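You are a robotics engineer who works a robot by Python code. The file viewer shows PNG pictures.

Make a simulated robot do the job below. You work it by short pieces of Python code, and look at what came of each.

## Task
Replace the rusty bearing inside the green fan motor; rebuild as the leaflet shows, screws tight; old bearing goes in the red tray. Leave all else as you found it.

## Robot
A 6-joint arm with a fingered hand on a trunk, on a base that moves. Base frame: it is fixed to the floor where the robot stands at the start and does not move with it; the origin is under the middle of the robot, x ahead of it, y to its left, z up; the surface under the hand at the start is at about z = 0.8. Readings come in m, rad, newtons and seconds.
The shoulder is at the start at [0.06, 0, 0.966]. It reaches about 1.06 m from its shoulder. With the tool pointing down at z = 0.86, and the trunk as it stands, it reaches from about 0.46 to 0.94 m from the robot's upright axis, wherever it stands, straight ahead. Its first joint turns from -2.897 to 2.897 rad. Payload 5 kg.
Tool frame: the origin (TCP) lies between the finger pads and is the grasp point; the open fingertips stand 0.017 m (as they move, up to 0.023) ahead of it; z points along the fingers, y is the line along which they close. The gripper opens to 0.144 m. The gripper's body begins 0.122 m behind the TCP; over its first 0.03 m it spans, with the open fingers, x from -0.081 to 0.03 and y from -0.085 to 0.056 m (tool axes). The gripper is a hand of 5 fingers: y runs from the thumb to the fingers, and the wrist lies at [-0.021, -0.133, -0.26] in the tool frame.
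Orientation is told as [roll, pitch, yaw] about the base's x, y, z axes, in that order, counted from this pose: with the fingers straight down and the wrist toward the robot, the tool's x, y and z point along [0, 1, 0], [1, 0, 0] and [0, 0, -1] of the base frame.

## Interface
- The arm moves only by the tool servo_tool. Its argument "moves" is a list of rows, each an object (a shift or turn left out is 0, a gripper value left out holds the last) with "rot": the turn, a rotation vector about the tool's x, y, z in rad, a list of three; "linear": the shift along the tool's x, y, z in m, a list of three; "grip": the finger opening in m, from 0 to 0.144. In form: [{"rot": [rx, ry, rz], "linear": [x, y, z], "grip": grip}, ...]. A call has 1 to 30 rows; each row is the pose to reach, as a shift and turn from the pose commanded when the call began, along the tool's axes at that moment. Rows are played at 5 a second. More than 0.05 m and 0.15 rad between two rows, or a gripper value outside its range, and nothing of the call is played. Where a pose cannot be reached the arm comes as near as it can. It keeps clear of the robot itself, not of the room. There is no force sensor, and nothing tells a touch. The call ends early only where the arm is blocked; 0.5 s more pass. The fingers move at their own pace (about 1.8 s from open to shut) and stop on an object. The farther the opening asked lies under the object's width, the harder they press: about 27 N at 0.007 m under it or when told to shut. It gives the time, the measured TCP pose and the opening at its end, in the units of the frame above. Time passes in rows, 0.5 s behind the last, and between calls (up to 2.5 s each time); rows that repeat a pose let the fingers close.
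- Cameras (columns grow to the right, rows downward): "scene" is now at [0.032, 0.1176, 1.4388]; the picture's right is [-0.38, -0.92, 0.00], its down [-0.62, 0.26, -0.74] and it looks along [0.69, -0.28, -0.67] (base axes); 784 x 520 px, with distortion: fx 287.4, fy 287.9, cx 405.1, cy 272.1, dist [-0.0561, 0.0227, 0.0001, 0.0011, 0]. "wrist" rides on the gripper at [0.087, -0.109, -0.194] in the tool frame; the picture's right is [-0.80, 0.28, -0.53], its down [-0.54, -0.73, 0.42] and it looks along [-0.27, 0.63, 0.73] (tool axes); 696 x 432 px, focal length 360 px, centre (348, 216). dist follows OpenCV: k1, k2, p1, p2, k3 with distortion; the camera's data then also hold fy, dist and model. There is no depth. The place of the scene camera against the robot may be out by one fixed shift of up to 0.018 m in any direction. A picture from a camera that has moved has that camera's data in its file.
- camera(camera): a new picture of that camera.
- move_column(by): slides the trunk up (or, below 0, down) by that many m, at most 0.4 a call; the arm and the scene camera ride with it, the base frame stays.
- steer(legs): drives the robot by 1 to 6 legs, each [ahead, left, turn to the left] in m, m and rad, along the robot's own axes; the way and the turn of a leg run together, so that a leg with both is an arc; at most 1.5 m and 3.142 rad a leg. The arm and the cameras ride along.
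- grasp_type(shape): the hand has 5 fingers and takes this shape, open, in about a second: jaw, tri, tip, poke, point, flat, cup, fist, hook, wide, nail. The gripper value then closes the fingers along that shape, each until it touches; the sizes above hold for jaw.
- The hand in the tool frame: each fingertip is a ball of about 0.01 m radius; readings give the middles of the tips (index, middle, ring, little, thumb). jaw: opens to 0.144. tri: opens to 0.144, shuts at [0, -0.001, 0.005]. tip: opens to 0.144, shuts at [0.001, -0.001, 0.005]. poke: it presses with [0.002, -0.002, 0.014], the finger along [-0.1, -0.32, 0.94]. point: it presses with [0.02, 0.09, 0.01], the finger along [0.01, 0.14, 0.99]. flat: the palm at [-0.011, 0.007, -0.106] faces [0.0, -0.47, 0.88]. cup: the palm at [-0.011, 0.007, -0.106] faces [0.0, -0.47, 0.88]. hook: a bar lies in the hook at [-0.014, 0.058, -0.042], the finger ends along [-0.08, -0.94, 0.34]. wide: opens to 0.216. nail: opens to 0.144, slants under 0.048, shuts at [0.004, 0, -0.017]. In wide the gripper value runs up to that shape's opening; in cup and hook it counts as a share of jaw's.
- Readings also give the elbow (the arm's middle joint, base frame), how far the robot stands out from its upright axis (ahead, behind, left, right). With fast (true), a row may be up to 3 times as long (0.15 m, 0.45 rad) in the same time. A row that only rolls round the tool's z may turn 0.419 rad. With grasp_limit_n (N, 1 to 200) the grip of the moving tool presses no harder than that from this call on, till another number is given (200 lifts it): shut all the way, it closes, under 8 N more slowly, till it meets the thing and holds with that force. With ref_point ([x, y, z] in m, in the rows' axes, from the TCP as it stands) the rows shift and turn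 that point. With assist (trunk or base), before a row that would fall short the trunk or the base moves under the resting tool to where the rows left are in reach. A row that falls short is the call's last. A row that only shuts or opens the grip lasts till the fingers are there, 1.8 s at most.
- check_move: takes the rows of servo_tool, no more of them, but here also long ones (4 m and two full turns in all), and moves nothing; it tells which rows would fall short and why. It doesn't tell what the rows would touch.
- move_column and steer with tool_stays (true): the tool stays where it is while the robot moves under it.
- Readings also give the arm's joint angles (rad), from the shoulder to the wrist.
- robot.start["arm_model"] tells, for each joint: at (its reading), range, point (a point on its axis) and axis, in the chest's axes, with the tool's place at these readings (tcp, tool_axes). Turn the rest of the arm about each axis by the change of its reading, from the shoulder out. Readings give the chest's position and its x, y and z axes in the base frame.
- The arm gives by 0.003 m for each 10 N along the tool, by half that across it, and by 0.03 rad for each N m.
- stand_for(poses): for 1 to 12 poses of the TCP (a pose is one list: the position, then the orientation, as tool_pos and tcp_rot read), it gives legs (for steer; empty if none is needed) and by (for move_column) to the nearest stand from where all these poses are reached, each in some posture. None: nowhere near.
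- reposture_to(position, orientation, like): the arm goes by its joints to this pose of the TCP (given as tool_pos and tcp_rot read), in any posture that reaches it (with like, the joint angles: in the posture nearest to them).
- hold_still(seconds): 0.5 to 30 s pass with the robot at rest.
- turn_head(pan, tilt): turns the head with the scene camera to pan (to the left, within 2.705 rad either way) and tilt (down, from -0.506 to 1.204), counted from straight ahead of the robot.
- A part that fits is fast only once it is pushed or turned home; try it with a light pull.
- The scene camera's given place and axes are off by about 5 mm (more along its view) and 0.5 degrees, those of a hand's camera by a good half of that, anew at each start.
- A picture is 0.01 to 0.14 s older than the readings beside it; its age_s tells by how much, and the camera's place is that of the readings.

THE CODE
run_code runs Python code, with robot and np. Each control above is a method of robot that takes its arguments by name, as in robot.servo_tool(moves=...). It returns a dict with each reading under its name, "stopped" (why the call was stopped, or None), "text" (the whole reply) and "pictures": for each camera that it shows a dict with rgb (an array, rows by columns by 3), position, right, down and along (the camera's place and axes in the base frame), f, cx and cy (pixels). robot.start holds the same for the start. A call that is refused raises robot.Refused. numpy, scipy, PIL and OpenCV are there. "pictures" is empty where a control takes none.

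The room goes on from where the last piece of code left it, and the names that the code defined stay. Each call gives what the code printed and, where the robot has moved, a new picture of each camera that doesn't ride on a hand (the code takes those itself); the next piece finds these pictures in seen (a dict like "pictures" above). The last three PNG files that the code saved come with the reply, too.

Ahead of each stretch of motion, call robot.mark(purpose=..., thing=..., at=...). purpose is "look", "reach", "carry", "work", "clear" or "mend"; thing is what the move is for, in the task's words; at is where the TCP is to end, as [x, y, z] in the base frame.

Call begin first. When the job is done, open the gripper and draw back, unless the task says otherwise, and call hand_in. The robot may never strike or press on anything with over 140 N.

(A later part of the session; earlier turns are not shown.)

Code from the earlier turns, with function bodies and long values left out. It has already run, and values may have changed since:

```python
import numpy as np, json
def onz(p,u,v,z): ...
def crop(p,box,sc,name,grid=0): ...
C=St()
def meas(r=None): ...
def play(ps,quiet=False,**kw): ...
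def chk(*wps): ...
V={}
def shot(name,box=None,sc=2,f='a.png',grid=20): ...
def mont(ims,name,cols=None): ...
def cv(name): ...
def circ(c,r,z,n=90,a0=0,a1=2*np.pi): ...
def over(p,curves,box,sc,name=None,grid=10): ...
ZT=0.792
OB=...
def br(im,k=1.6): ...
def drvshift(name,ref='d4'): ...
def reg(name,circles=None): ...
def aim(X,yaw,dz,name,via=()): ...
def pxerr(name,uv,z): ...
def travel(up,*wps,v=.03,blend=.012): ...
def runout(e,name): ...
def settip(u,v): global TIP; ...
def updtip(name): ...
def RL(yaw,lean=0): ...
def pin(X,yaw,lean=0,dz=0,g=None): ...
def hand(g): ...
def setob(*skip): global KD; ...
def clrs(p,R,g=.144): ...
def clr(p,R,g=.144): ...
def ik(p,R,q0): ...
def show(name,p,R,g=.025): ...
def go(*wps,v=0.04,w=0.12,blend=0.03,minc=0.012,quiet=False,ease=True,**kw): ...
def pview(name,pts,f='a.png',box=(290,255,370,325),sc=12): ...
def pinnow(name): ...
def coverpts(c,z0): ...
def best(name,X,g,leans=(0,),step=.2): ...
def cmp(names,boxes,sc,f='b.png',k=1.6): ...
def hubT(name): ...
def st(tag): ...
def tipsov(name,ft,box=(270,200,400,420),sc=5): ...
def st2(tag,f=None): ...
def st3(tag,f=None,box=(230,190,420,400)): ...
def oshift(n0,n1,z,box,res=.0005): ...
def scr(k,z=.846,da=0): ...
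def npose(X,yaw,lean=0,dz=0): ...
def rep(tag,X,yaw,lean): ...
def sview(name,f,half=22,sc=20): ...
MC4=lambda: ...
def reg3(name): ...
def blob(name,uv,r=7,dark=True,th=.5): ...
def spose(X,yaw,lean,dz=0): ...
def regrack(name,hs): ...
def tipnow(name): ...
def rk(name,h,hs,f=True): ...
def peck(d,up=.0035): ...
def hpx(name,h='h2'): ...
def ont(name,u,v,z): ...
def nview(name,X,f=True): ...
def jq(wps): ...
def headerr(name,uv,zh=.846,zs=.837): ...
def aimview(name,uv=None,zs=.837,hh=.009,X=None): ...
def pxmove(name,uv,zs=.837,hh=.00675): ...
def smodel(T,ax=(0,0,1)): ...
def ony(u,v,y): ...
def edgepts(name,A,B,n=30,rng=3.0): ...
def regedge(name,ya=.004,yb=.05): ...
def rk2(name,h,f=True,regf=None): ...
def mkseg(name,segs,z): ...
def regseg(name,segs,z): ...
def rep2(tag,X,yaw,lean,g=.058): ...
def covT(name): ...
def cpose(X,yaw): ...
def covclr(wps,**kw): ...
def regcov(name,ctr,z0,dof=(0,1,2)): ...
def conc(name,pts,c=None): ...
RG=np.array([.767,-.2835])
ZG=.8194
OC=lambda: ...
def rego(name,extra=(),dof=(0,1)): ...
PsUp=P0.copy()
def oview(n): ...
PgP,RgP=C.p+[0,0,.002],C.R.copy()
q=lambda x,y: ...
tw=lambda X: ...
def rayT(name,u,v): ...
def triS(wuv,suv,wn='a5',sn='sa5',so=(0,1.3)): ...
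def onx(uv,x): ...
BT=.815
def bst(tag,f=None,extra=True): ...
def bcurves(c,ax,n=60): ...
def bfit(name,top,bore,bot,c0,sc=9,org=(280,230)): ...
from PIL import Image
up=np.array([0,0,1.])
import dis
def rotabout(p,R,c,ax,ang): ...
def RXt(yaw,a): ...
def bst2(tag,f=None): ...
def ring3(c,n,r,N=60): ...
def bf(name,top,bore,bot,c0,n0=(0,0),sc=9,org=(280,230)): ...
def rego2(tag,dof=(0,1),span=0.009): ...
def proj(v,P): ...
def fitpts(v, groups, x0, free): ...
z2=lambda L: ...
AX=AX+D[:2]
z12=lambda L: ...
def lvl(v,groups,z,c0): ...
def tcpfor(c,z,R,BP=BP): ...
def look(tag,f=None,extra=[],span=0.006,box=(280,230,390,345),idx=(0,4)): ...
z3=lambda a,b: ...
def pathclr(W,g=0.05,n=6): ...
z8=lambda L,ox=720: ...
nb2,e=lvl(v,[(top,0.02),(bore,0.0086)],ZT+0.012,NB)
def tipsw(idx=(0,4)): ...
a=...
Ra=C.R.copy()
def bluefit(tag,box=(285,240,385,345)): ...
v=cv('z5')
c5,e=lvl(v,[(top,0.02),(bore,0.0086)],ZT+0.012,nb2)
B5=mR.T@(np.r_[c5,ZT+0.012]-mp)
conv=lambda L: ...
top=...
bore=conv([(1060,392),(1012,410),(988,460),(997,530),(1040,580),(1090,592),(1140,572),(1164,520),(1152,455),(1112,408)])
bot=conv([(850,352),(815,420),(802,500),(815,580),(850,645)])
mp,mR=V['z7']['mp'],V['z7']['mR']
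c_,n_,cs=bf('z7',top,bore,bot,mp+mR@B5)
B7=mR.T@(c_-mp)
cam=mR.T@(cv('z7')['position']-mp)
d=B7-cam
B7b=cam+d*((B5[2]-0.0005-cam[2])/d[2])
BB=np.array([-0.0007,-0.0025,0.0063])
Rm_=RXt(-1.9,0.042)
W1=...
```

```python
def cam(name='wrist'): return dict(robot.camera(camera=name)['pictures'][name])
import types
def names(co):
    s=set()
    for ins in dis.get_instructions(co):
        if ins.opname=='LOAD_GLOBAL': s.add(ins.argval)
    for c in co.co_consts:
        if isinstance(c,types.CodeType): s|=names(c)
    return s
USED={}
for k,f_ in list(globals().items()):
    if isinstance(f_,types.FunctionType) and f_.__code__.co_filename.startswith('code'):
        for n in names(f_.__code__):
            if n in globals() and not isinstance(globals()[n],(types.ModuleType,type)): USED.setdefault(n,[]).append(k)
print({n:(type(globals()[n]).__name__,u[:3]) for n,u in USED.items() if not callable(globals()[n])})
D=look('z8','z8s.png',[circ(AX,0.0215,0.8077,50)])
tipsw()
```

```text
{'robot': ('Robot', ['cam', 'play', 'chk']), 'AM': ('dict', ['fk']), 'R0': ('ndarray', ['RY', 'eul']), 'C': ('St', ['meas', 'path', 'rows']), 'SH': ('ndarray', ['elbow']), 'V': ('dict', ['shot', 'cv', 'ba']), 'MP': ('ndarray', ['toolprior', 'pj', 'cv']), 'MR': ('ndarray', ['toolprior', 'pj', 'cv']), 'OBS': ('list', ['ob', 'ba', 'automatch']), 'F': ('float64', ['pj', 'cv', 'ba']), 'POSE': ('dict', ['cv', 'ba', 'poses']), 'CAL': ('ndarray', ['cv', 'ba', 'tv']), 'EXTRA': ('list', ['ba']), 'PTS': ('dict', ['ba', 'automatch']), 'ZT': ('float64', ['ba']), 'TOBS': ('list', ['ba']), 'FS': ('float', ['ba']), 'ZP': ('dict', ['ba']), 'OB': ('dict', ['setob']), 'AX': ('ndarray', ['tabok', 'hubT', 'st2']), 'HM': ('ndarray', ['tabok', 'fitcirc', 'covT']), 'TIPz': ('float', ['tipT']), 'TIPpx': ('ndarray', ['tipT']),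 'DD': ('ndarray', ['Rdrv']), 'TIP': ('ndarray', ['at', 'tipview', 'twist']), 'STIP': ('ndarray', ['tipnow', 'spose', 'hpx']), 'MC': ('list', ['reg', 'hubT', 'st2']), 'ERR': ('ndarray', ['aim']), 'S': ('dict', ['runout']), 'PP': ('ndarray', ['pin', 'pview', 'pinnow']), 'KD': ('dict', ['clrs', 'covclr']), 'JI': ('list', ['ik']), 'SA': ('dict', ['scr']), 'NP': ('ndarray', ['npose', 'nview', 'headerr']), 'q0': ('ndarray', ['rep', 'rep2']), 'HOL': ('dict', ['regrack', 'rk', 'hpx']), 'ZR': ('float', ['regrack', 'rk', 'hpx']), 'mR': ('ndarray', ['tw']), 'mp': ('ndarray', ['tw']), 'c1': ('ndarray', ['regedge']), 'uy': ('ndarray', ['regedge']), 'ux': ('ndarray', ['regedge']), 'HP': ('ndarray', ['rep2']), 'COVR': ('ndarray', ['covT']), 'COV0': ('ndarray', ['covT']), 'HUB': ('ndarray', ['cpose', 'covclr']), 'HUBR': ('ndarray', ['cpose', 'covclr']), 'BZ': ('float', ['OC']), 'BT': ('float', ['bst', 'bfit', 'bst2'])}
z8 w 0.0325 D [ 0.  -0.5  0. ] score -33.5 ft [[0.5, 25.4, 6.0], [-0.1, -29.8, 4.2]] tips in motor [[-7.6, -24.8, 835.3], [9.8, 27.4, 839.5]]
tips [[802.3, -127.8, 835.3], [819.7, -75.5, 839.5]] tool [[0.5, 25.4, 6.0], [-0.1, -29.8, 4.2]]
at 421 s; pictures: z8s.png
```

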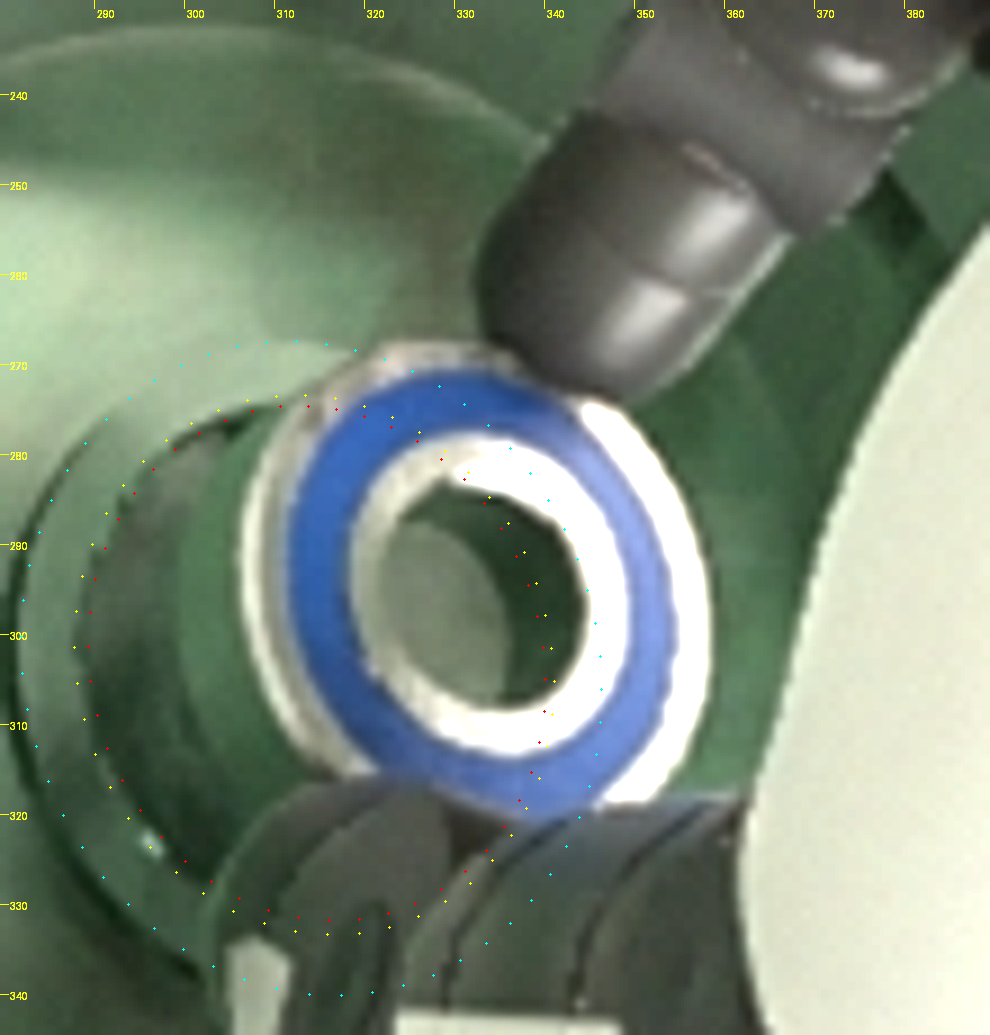

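```python
pa=C.p+np.array([-0.0003,-0.0016,0])
play([(pa-up*d,Rm_,0.031) for d in (0.004,0.010,0.0145)])
D=look('z9'); mp,mR=meas(); bc=mp+mR@BB; print('bearing top',bc,'rel seat',(bc[:2]-AX-D[:2])*1000)
v=cv('z9'); A_=AX+D[:2]
br(over(v,[circ(A_,0.0215,0.8077,50),circ(A_,0.026,0.8077,60),circ(A_,0.02,bc[2],60),circ(A_,0.02,bc[2]-0.012,60)],(280,230,390,345),9,None,10),2.0).save('z9s.png')
```

```text
t 422.3 pos [ 0.8088 -0.1077  0.8273] rot [-0.003, 0.045, -1.906] w 0.0325 err mm [-0.5 -0.8  0.6] mrad [ 3.8  1.9 -5.9] 
z9 w 0.0325 D [-0.5 -0.2  0. ] score -33.0 ft [[0.5, 25.4, 6.0], [-0.1, -29.8, 4.2]] tips in motor [[-8.4, -28.9, 820.2], [9.1, 23.3, 824.4]]
bearing top [ 0.809  -0.1048  0.8211] rel seat [-0.3712 -2.2039]
at 422 s; pictures: scene, z9s.png
```

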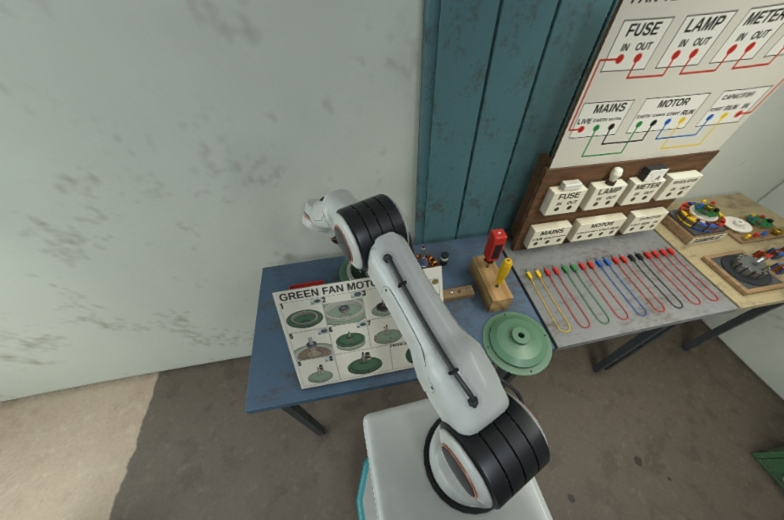

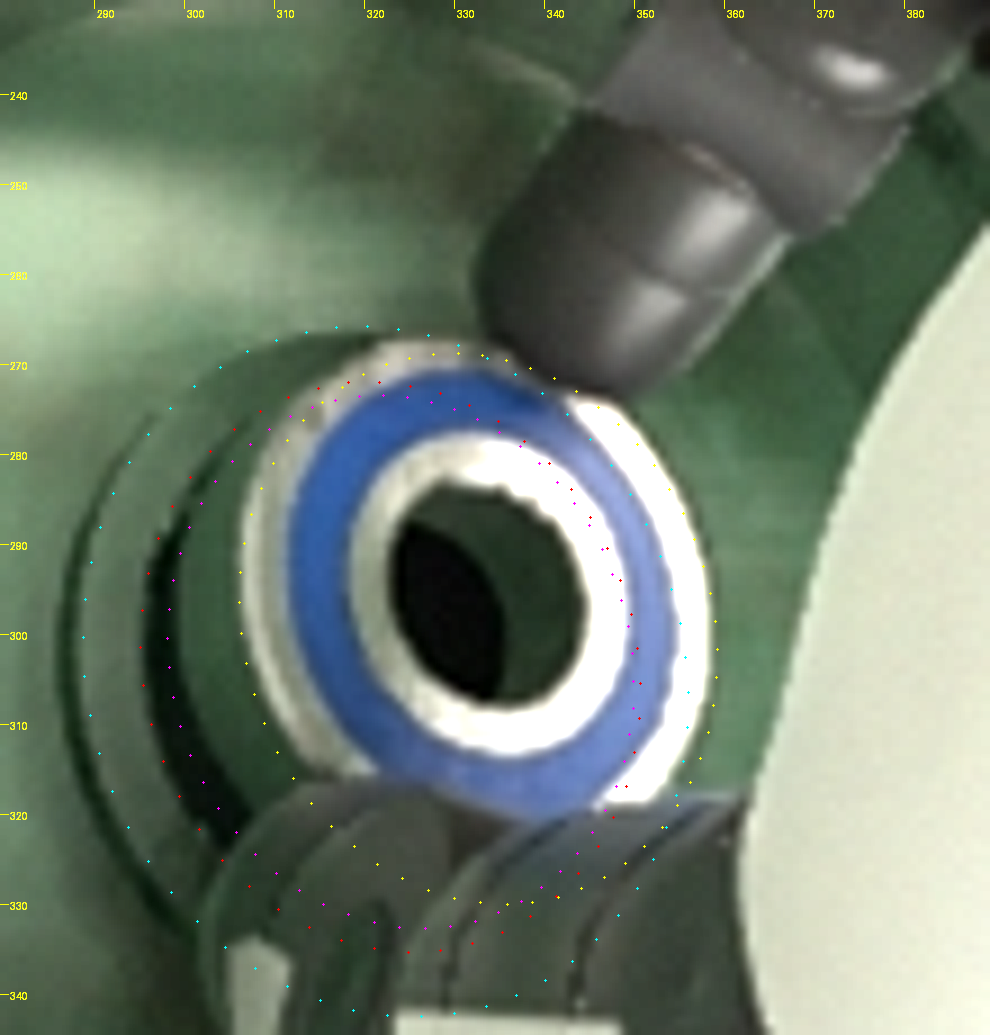

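```python
pa=C.p+np.array([0.0004,0.0012,0])
play([(pa-up*d,Rm_,0.031) for d in (0.0,0.002,0.0045,0.007)])
D=look('z10'); mp,mR=meas(); bc=mp+mR@BB; print('bearing top',bc,'rel seat',(bc[:2]-AX-D[:2])*1000)
v=cv('z10'); A_=AX+D[:2]
br(over(v,[circ(A_,0.0215,0.8077,50),circ(A_,0.026,0.8077,60),circ(A_,0.02,BT,60),circ(A_,0.0086,BT,30)],(280,230,390,345),9,None,10),2.0).save('z10s.png')
```

```text
t 423.3 pos [ 0.8103 -0.1063  0.8236] rot [0.001, 0.044, -1.903] w 0.0327 err mm [ 0.6 -0.6  3.9] mrad [ 1.6 -1.6 -3. ] 
z10 w 0.0327 D [-0.6 -1.3  0. ] score -33.1 ft [[0.5, 25.4, 6.0], [-0.1, -29.8, 4.2]] tips in motor [[-6.7, -26.5, 816.5], [10.7, 25.8, 820.7]]
bearing top [ 0.8105 -0.1035  0.8174] rel seat [1.2454 0.283 ]
at 423 s; pictures: scene, z10s.png
```

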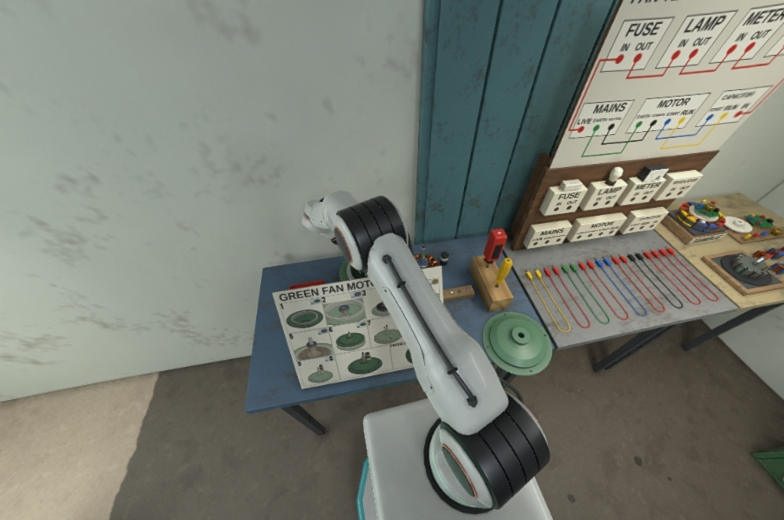

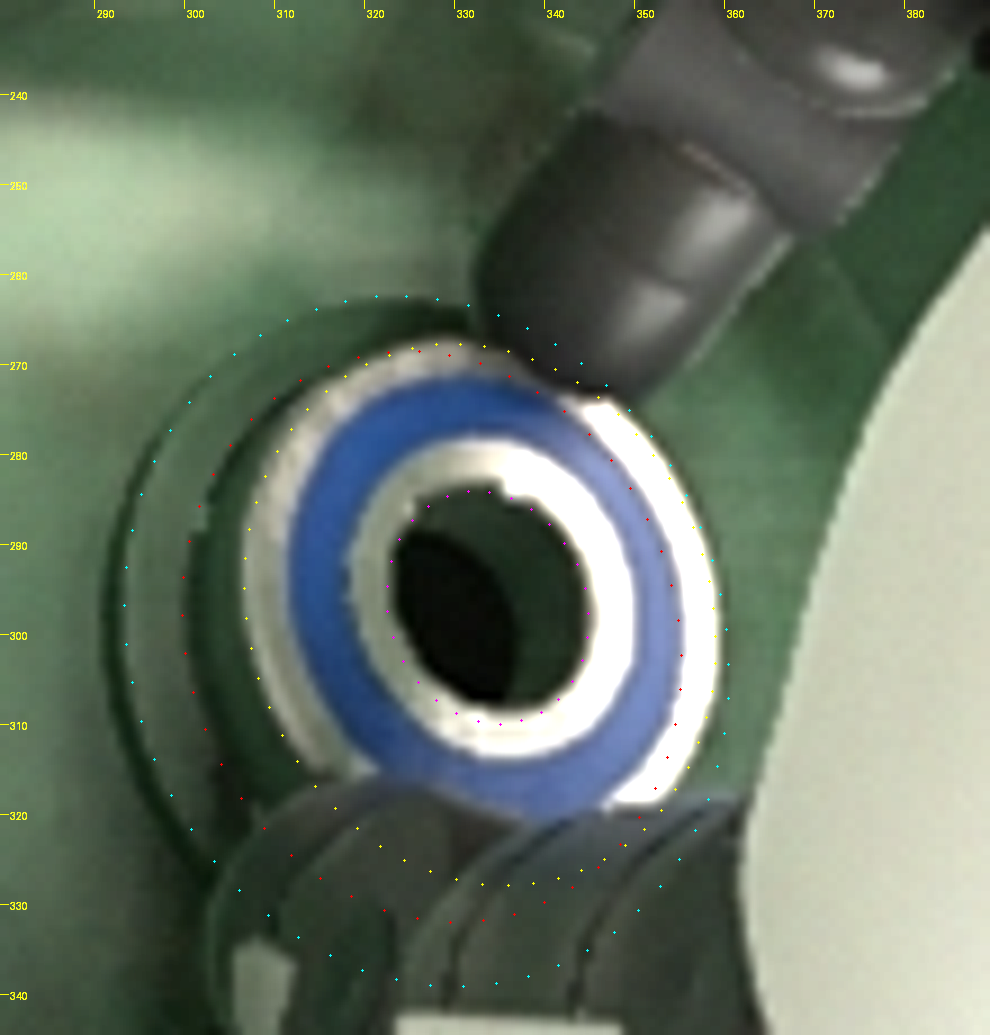

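```python
robot.mark(purpose='work',thing='new bearing, press home',at=[float(A_[0]),float(A_[1]),0.828])
AX=A_.copy()
pa=C.p.copy(); Rp=RXt(-1.9,0.0); tyy=Rp[:,1]
pc=np.r_[AX+[-0.0003,0.0003],0.0]
play([(pa+up*0.002-tyy*0.001,Rm_,0.041),(pa+up*0.003-tyy*0.002,Rm_,0.041),(pc+up*0.830,RXt(-1.9,0.02),0.041),(pc+up*0.837,Rp,0.03),(pc+up*0.837,Rp,0.011),(pc+up*0.833,Rp,0.011),(pc+up*0.827,Rp,0.011),(pc+up*0.8225,Rp,0.011),(pc+up*0.8225,Rp,0.011)],grasp_limit_n=20)
D=look('z11','z11s.png',[circ(AX,0.02,BT,50),circ(AX,0.0086,BT,24)])
```

```text
t 426.8 pos [ 0.8104 -0.1034  0.833 ] rot [0.009, 0.0, -1.901] w 0.0094 err mm [ 1.4  0.  10.5] mrad [-2.9 -8.5 -1. ] 
z11 w 0.0094 D [0.4 0.9 0. ] score -34.4 ft [[0.9, 12.9, 4.7], [0.9, -14.4, 4.2]] tips in motor [[-2.6, -13.0, 828.3], [6.2, 12.8, 828.8]]
at 427 s; pictures: scene, z11s.png
```

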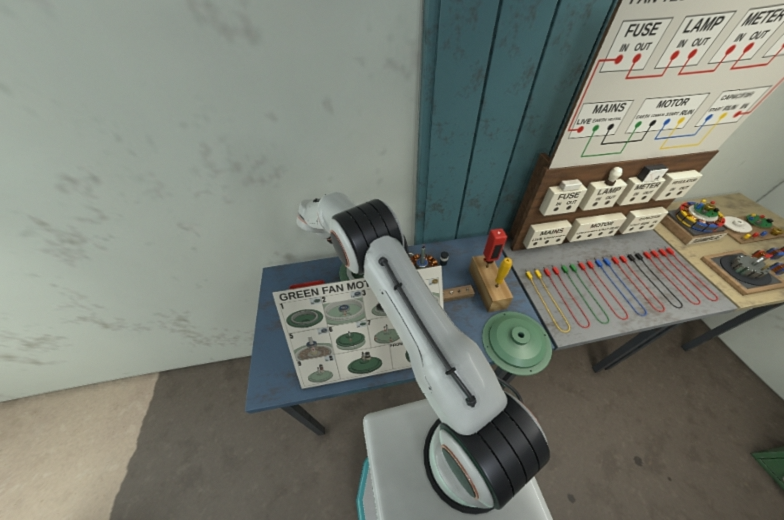

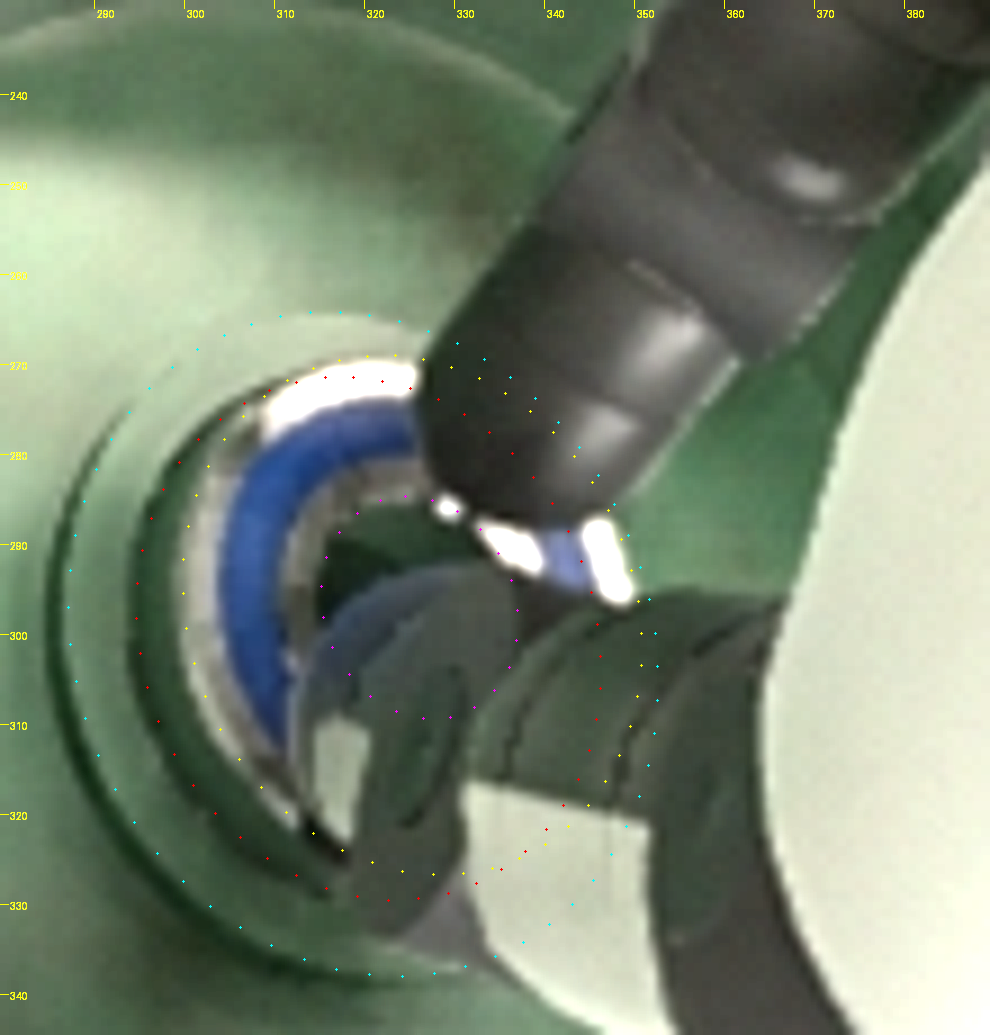

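```python
print(PgP,RgP.round(3),PsUp,RG,ZG, V['q6']['cp'],V['q6']['mp'],V['q7']['mp'])
robot.mark(purpose='reach',thing='stator',at=[float(RG[0]),float(RG[1]),0.922])
AX=AX+D[:2]
pa=C.p.copy()
go((np.r_[pa[:2],0.90],Rp,0.032),v=0.025)
D=look('z12'); v=cv('z12'); A_=AX+D[:2]
print(A_)
a=br(over(v,[circ(A_,0.02,BT,50),circ(A_,0.0086,BT,24),circ(A_,0.026,0.8077,60)],(245,270,325,355),10,None,5),1.5)
a.save('z12s.png')
br(Image.fromarray(V['z12']['rgb']).resize((1392,864),Image.LANCZOS),1.2).save('z12f.png')
```

```text
[ 0.7674 -0.2823  0.922 ] [[ 0.929 -0.37   0.   ]
 [-0.37  -0.929 -0.   ]
 [ 0.     0.    -1.   ]] [ 0.8098 -0.0912  0.9224] [ 0.767  -0.2835] 0.8194 [ 0.7674 -0.2823  0.92  ] [ 0.7673 -0.2833  0.9235] [ 0.766  -0.2828  0.9231]
Traceback (most recent call last):
  File "code262", line 5, in <module>
    go((np.r_[pa[:2],0.90],Rp,0.032),v=0.025)
    ~~^^^^^^^^^^^^^^^^^^^^^^^^^^^^^^^^^^^^^^^
  File "code63", line 4, in go
    if min(c.values())<minc: raise RuntimeError('clearance %s'%{k:round(v,3) for k,v in c.items()})
                             ^^^^^^^^^^^^^^^^^^^^^^^^^^^^^^^^^^^^^^^^^^^^^^^^^^^^^^^^^^^^^^^^^^^^^^
RuntimeError: clearance {'leaf': 0.086, 'red': 0.323, 'yel': 0.36, 'block': 0.304, 'wall': 0.02, 'cap': 0.205, 'coverP': 0.376, 'rack': 0.197, 'stator': 0.07, 'rotor': 0.01}
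at 427 s; pictures: none, as the robot has not moved
```

```python
def shiftob(k,c):
    o=np.array(OB[k]); m=(o.min(0)+o.max(0))/2; o[:,:2]+=c-m[:2]; OB[k]=o
shiftob('rotor',AX); shiftob('shaft',AX); setob('shaft')
go((np.r_[pa[:2],0.90],Rp,0.032),v=0.025,minc=0.0)
D=look('z12'); v=cv('z12'); A_=AX+D[:2]
print(A_)
a=br(over(v,[circ(A_,0.02,BT,50),circ(A_,0.0086,BT,24),circ(A_,0.026,0.8077,60)],(245,270,325,355),10,None,5),1.5)
a.save('z12s.png')
br(Image.fromarray(V['z12']['rgb']).resize((1392,864),Image.LANCZOS),1.2).save('z12f.png')
```

```text
t 428.2 pos [ 0.8085 -0.1027  0.9013] rot [0.0, 0.0, -1.9] w 0.0309 err mm [-0.5  0.7  1.3] mrad [0. 0. 0.] 
z12 w 0.0309 D [-0.8  0.1  0. ] score -32.6 ft [[0.2, 25.9, 6.2], [-0.2, -26.8, 4.0]] tips in motor [[-8.6, -24.5, 895.1], [8.0, 25.5, 897.3]]
[ 0.8089 -0.1028]
at 428 s; pictures: scene, z12s.png, z12f.png
```

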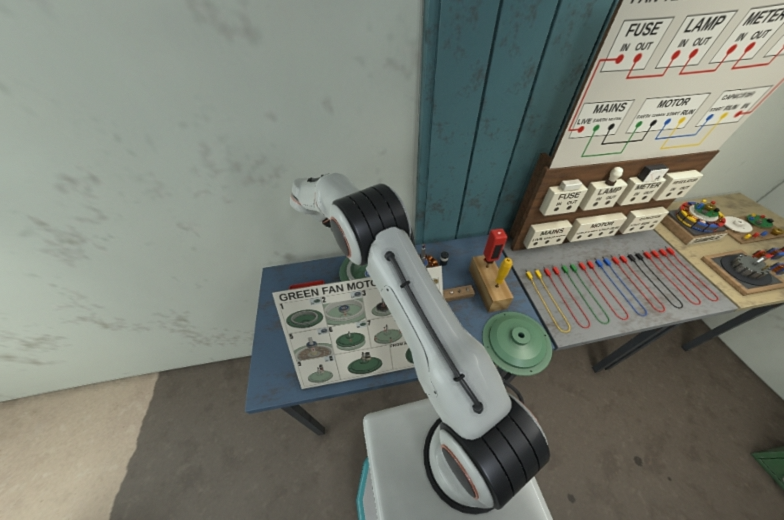

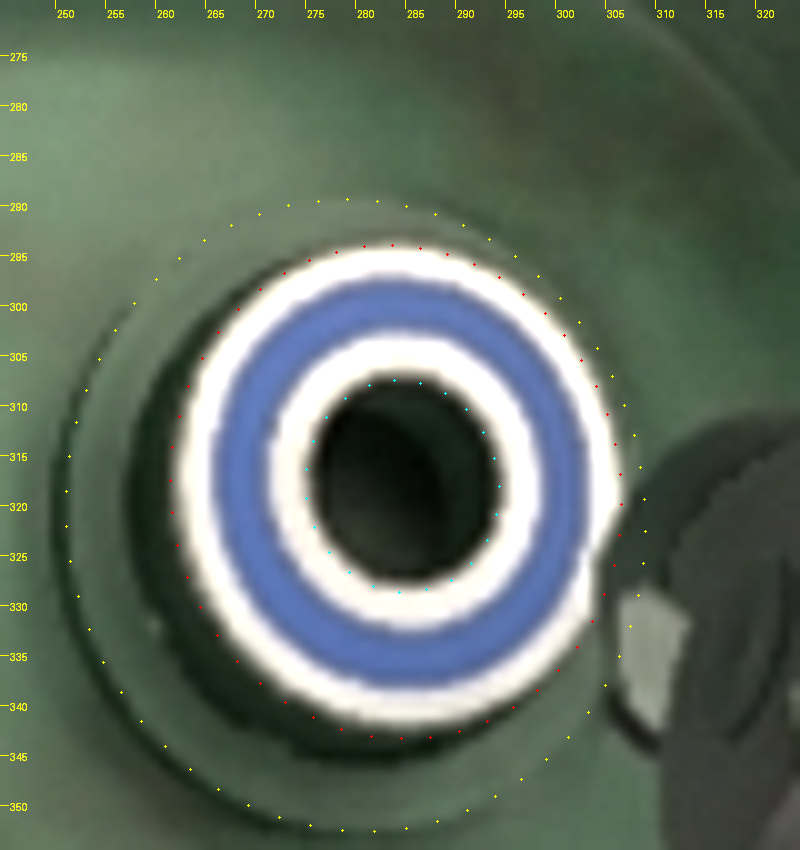

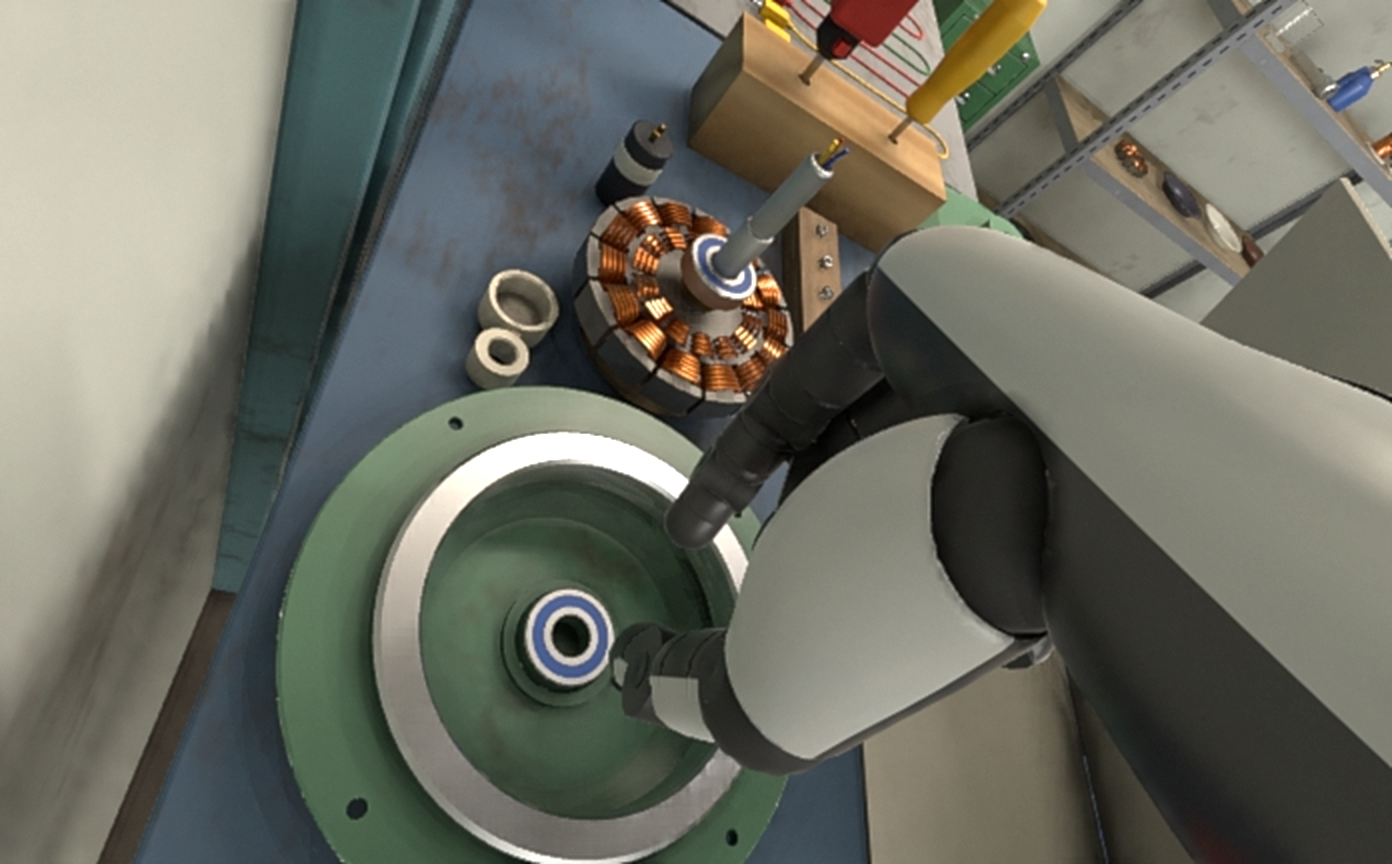

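```python
AX=A_.copy()
def darkc(tag,u,v_,r=5):
    im=V[tag]['rgb'].astype(float).mean(2); y0,x0=int(round(v_))-r,int(round(u))-r
    w=im[y0:y0+2*r+1,x0:x0+2*r+1]; bg=np.median(np.r_[w[0],w[-1],w[:,0],w[:,-1]]); m=np.clip(bg*0.8-w,0,None)
    ys,xs=np.mgrid[:2*r+1,:2*r+1]; return x0+(m*xs).sum()/m.sum(), y0+(m*ys).sum()/m.sum()
for u,w_,r in ((227.5,211.5,6),(178.5,404,9),(366,419,7)):
    uv=darkc('z12',u,w_,r); X=onz(v,*uv,0.832); d_=X[:2]-AX; print(np.round(uv,1),X.round(4),np.linalg.norm(d_).round(4),np.arctan2(d_[1],d_[0]).round(3))
mont([br(crop(V[k],(200,120,480,432),2.5,None,20),1.3) for k in ('q1','q2','q4','q5','q6','q7')],'qq.png',3)
```

```text
[227.6 211. ] [ 0.8745 -0.1756  0.832 ] 0.098 -0.838
[178.2 403.9] [ 0.8796 -0.0367  0.832 ] 0.0968 0.752
[365.7 418.4] [ 0.7407 -0.0316  0.832 ] 0.0985 2.335
at 428 s; pictures: none, as the robot has not moved
```

```python
Image.open('qq.png').save('qq2.png')
Rs_=RgP.copy()
W1=[(np.array([0.80,-0.15,0.975]),Rp,0.032),(np.r_[PgP[:2],0.99],Rs_,0.032),(np.r_[PgP[:2],0.945],Rs_,0.032)]
pathclr(W1,0.032)
```

```text
wall (0.021, [0.808, -0.111, 0.912])
stator (0.007, [0.767, -0.282, 0.952])
at 428 s; pictures: none, as the robot has not moved
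```

View /workdir/runs/start0/qq2.png

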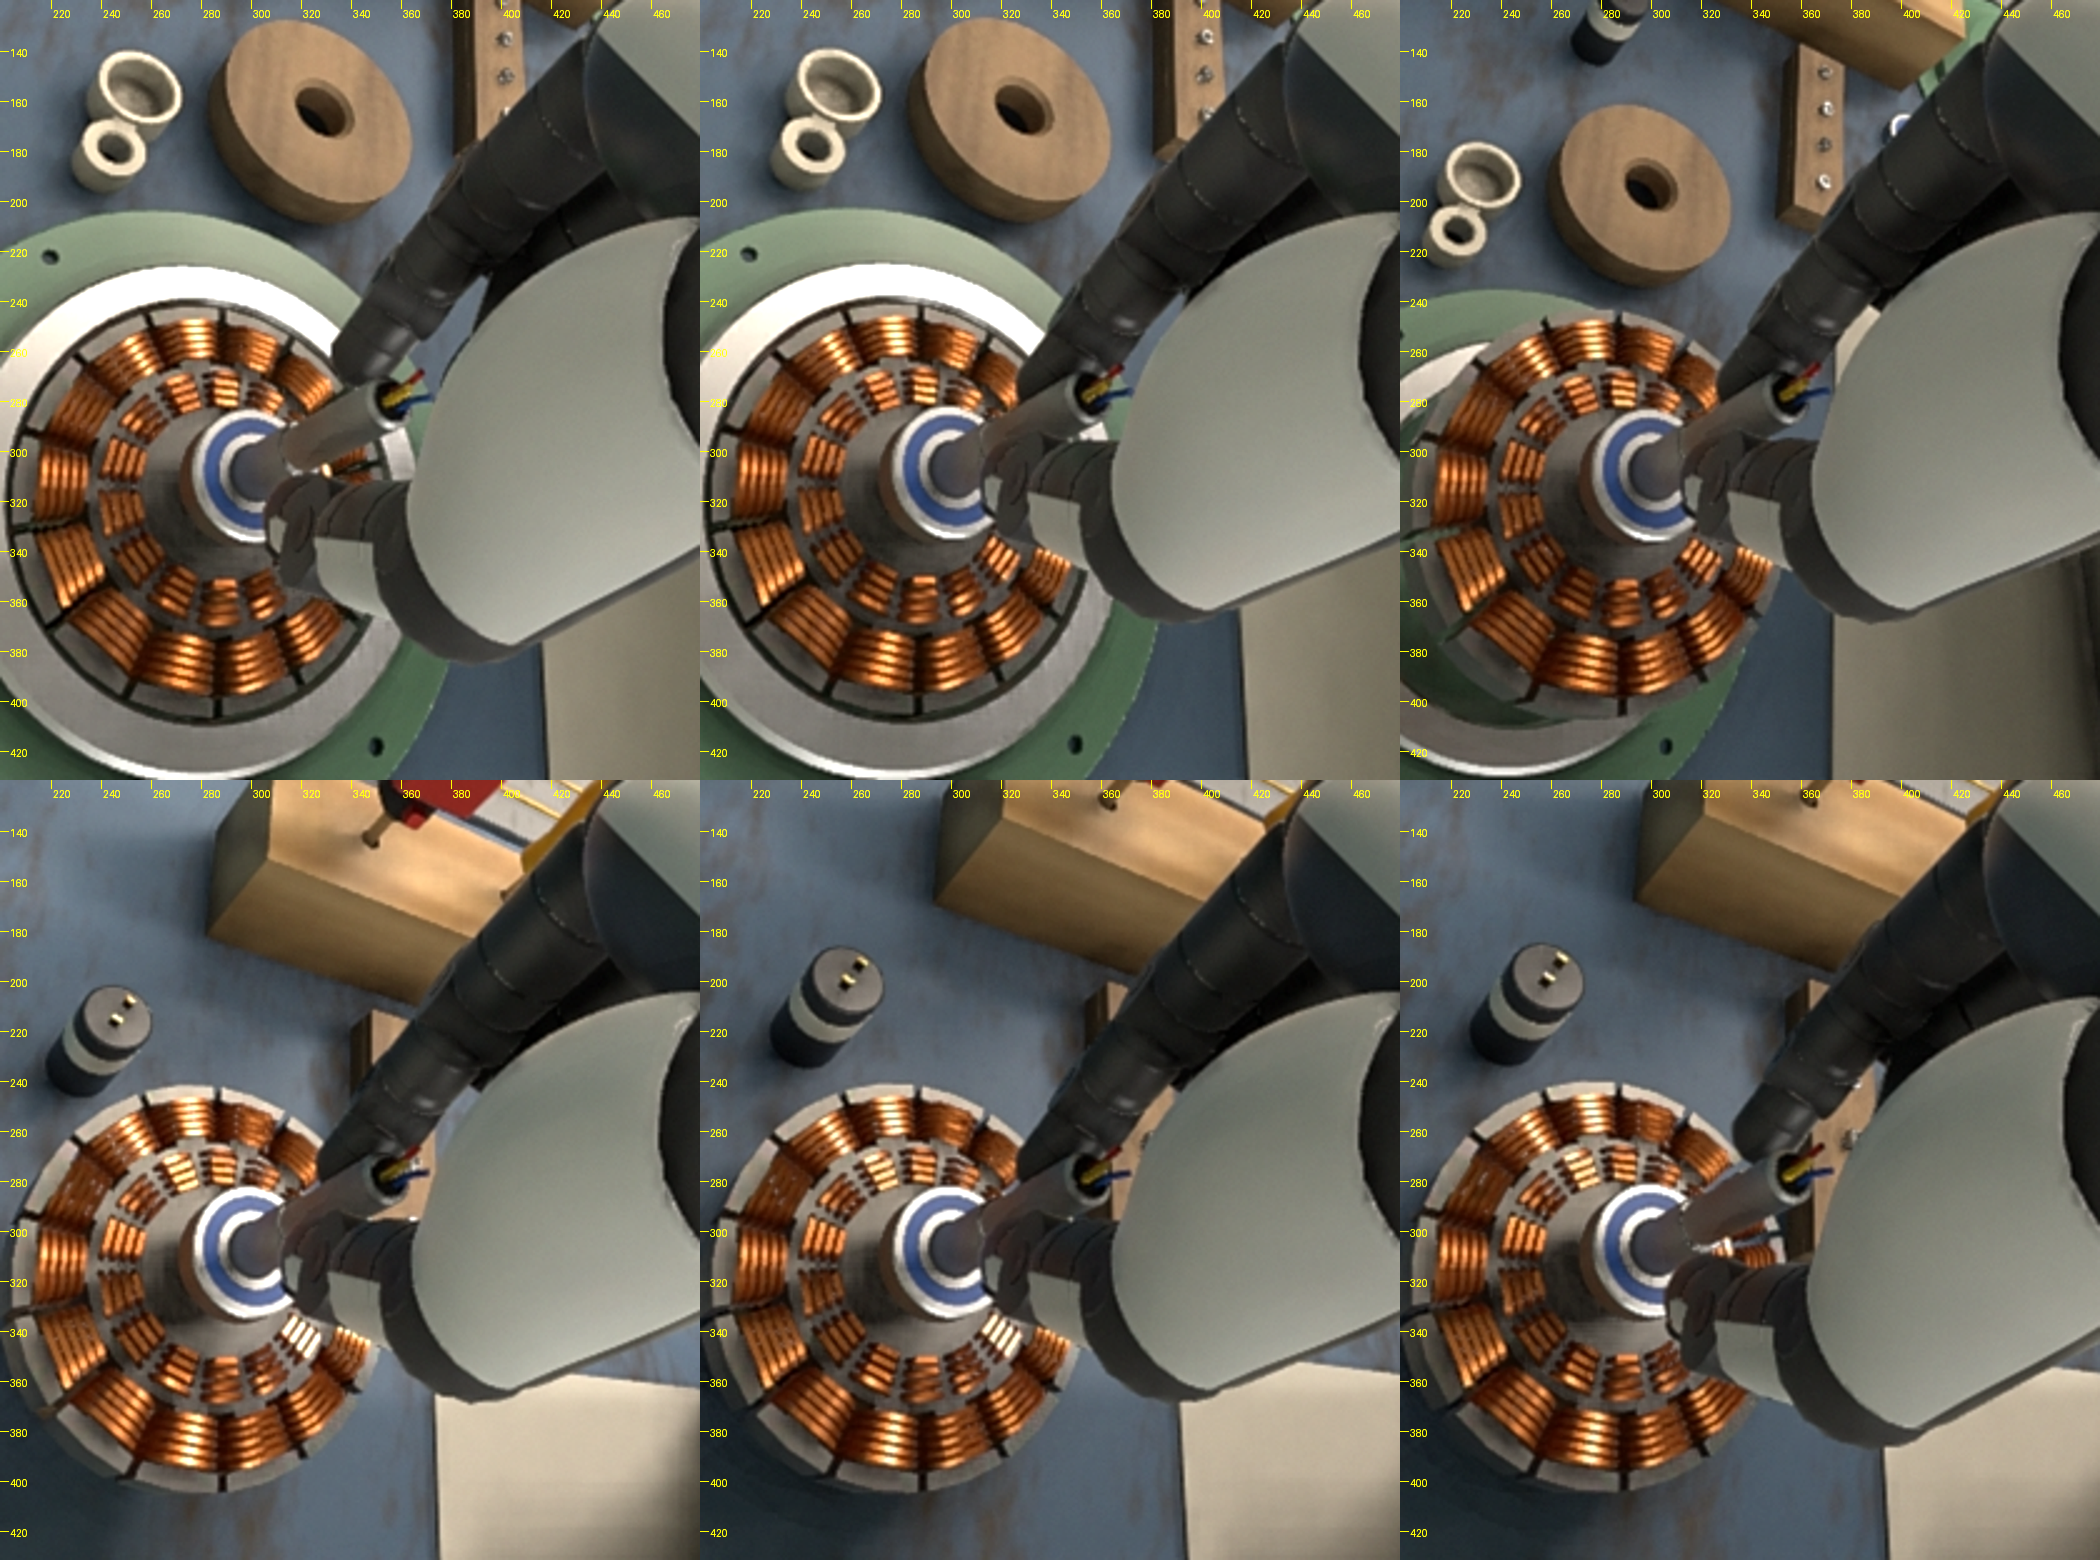

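```python
W1=[(np.array([0.80,-0.15,0.98]),Rp,0.032),(np.r_[PgP[:2],0.995],Rs_,0.032),(np.r_[PgP[:2],0.93],Rs_,0.032),(np.r_[PgP[:2],0.9215],Rs_,0.032)]
go(*W1,v=0.035,minc=-1,blend=0.02)
shot('A0',f=None); tipsw()
def match(a,b,box,rng=10):
    import cv2
    A=cv2.cvtColor(V[a]['rgb'],cv2.COLOR_RGB2GRAY).astype(np.float32); B=cv2.cvtColor(V[b]['rgb'],cv2.COLOR_RGB2GRAY).astype(np.float32)
    x0,y0,x1,y1=box; T=cv2.resize(A[y0:y1,x0:x1],None,fx=4,fy=4,interpolation=cv2.INTER_CUBIC)
    S_=cv2.resize(B[y0-rng:y1+rng,x0-rng:x1+rng],None,fx=4,fy=4,interpolation=cv2.INTER_CUBIC)
    r=cv2.matchTemplate(S_,T,cv2.TM_CCOEFF_NORMED); j,i=np.unravel_index(r.argmax(),r.shape); return (i/4-rng,j/4-rng,round(float(r.max()),2))
print('bearing',match('q7','A0',(272,280,302,335)),'shaft top',match('q7','A0',(345,268,362,288)),'coils',match('q7','A0',(212,250,270,390)))
im=mont([br(crop(V[k],(200,200,400,420),4,None,20),1.3) for k in ('q7','A0')],'A0c.png',2)
```

```text
t 431.3 pos [ 0.7679 -0.2833  0.924 ] rot [-0.003, -0.004, -1.952] w 0.0306 err mm [ 0.5 -1.   2.5] mrad [-2.6  4.3 -2. ] 
tips [[758.4, -307.4, 917.9], [777.7, -258.4, 919.9]] tool [[0.2, 25.9, 6.2], [-0.2, -26.8, 4.0]]
bearing (0.25, 1.25, 0.99) shaft top (0.75, 1.25, 0.94) coils (0.25, 1.25, 0.97)
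at 431 s; pictures: scene, A0c.png
```

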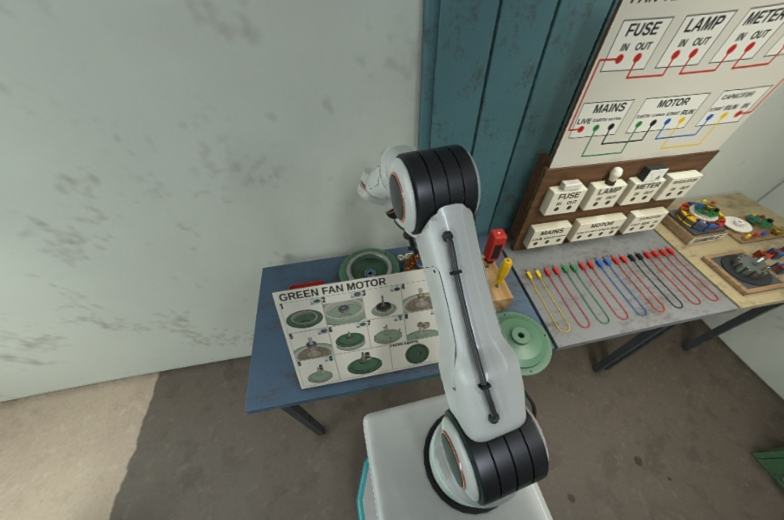

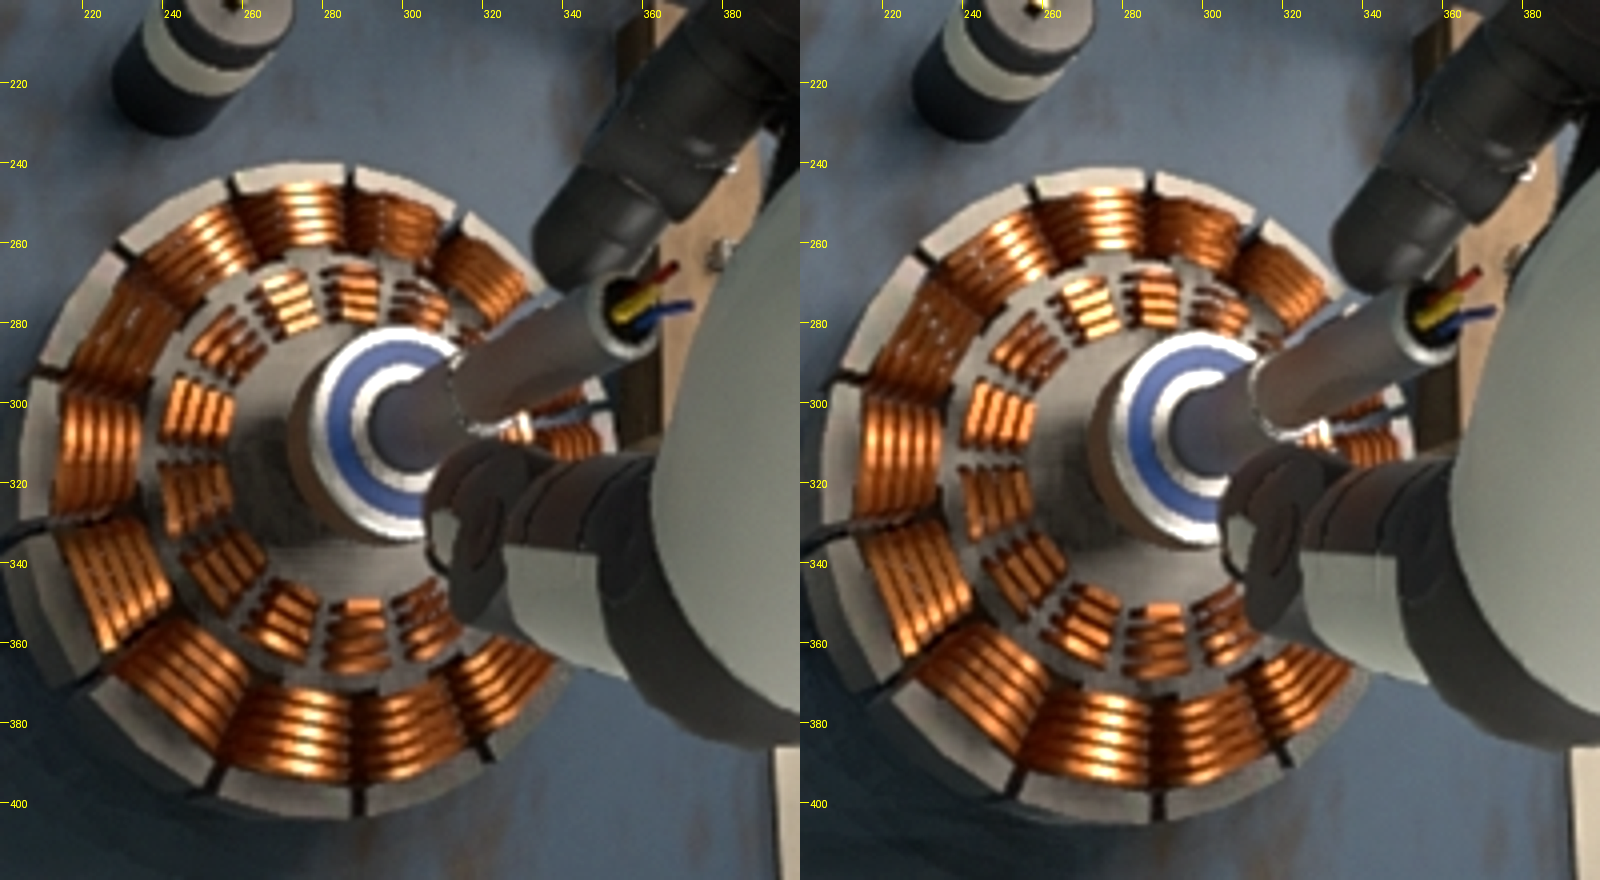

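```python
robot.mark(purpose='carry',thing='stator with spacer and upper bearing',at=[float(AX[0]),float(AX[1]),0.923])
pa=C.p+np.array([-0.0005,0.0007,0])
play([(pa,Rs_,0.018)]+[(pa,Rs_,0.0)]*4+[(pa+up*d,Rs_,0.0) for d in (0.003,0.008,0.015,0.024)],grasp_limit_n=20)
shot('A1',f=None); tipsw()
for k in ('q2','q5'): print(k,'bearing',match(k,'A1',(272,280,302,335)),'shaft top',match(k,'A1',(345,268,362,288)),'coils',match(k,'A1',(212,250,270,390)))
```

```text
t 434.8 pos [ 0.7671 -0.282   0.9479] rot [-0.005, -0.004, -1.952] w 0.0068 err mm [ 0.2 -0.4  2.4] mrad [-1.9  6.1 -2. ] 
tips [[766.7, -296.3, 942.6], [770.3, -267.6, 943.6]] tool [[5.0, 13.4, 5.3], [-2.4, -14.6, 4.3]]
q2 bearing (-3.0, 0.5, 0.95) shaft top (-2.75, -0.75, 0.83) coils (-3.0, 0.0, 0.38)
q5 bearing (-3.0, 0.25, 0.97) shaft top (-2.0, -1.0, 0.78) coils (-1.75, -2.0, 0.5)
at 435 s; pictures: scene
```

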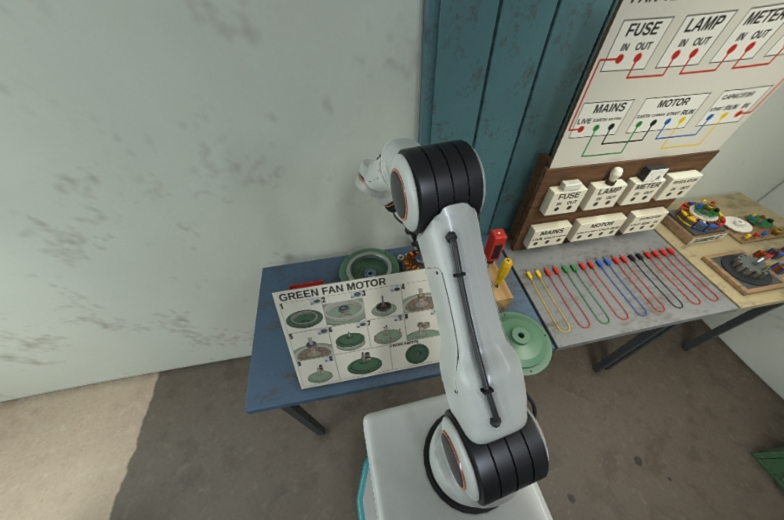

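```python
shot('A2',f=None)
print('bearing',match('A1','A2',(272,280,302,335)),'coils',match('A1','A2',(212,250,270,390)),'index',match('A1','A2',(322,250,345,280)))
mont([br(crop(V[k],(200,200,400,420),4,None,20),1.4) for k in ('q5','A2')],'A2d.png',2)
Image.open('A2d.png').save('A2e.png')
```

```text
bearing (0.0, 0.0, 1.0) coils (0.0, 0.0, 1.0) index (0.0, 0.0, 1.0)
at 435 s; pictures: A2d.png, A2e.png
```

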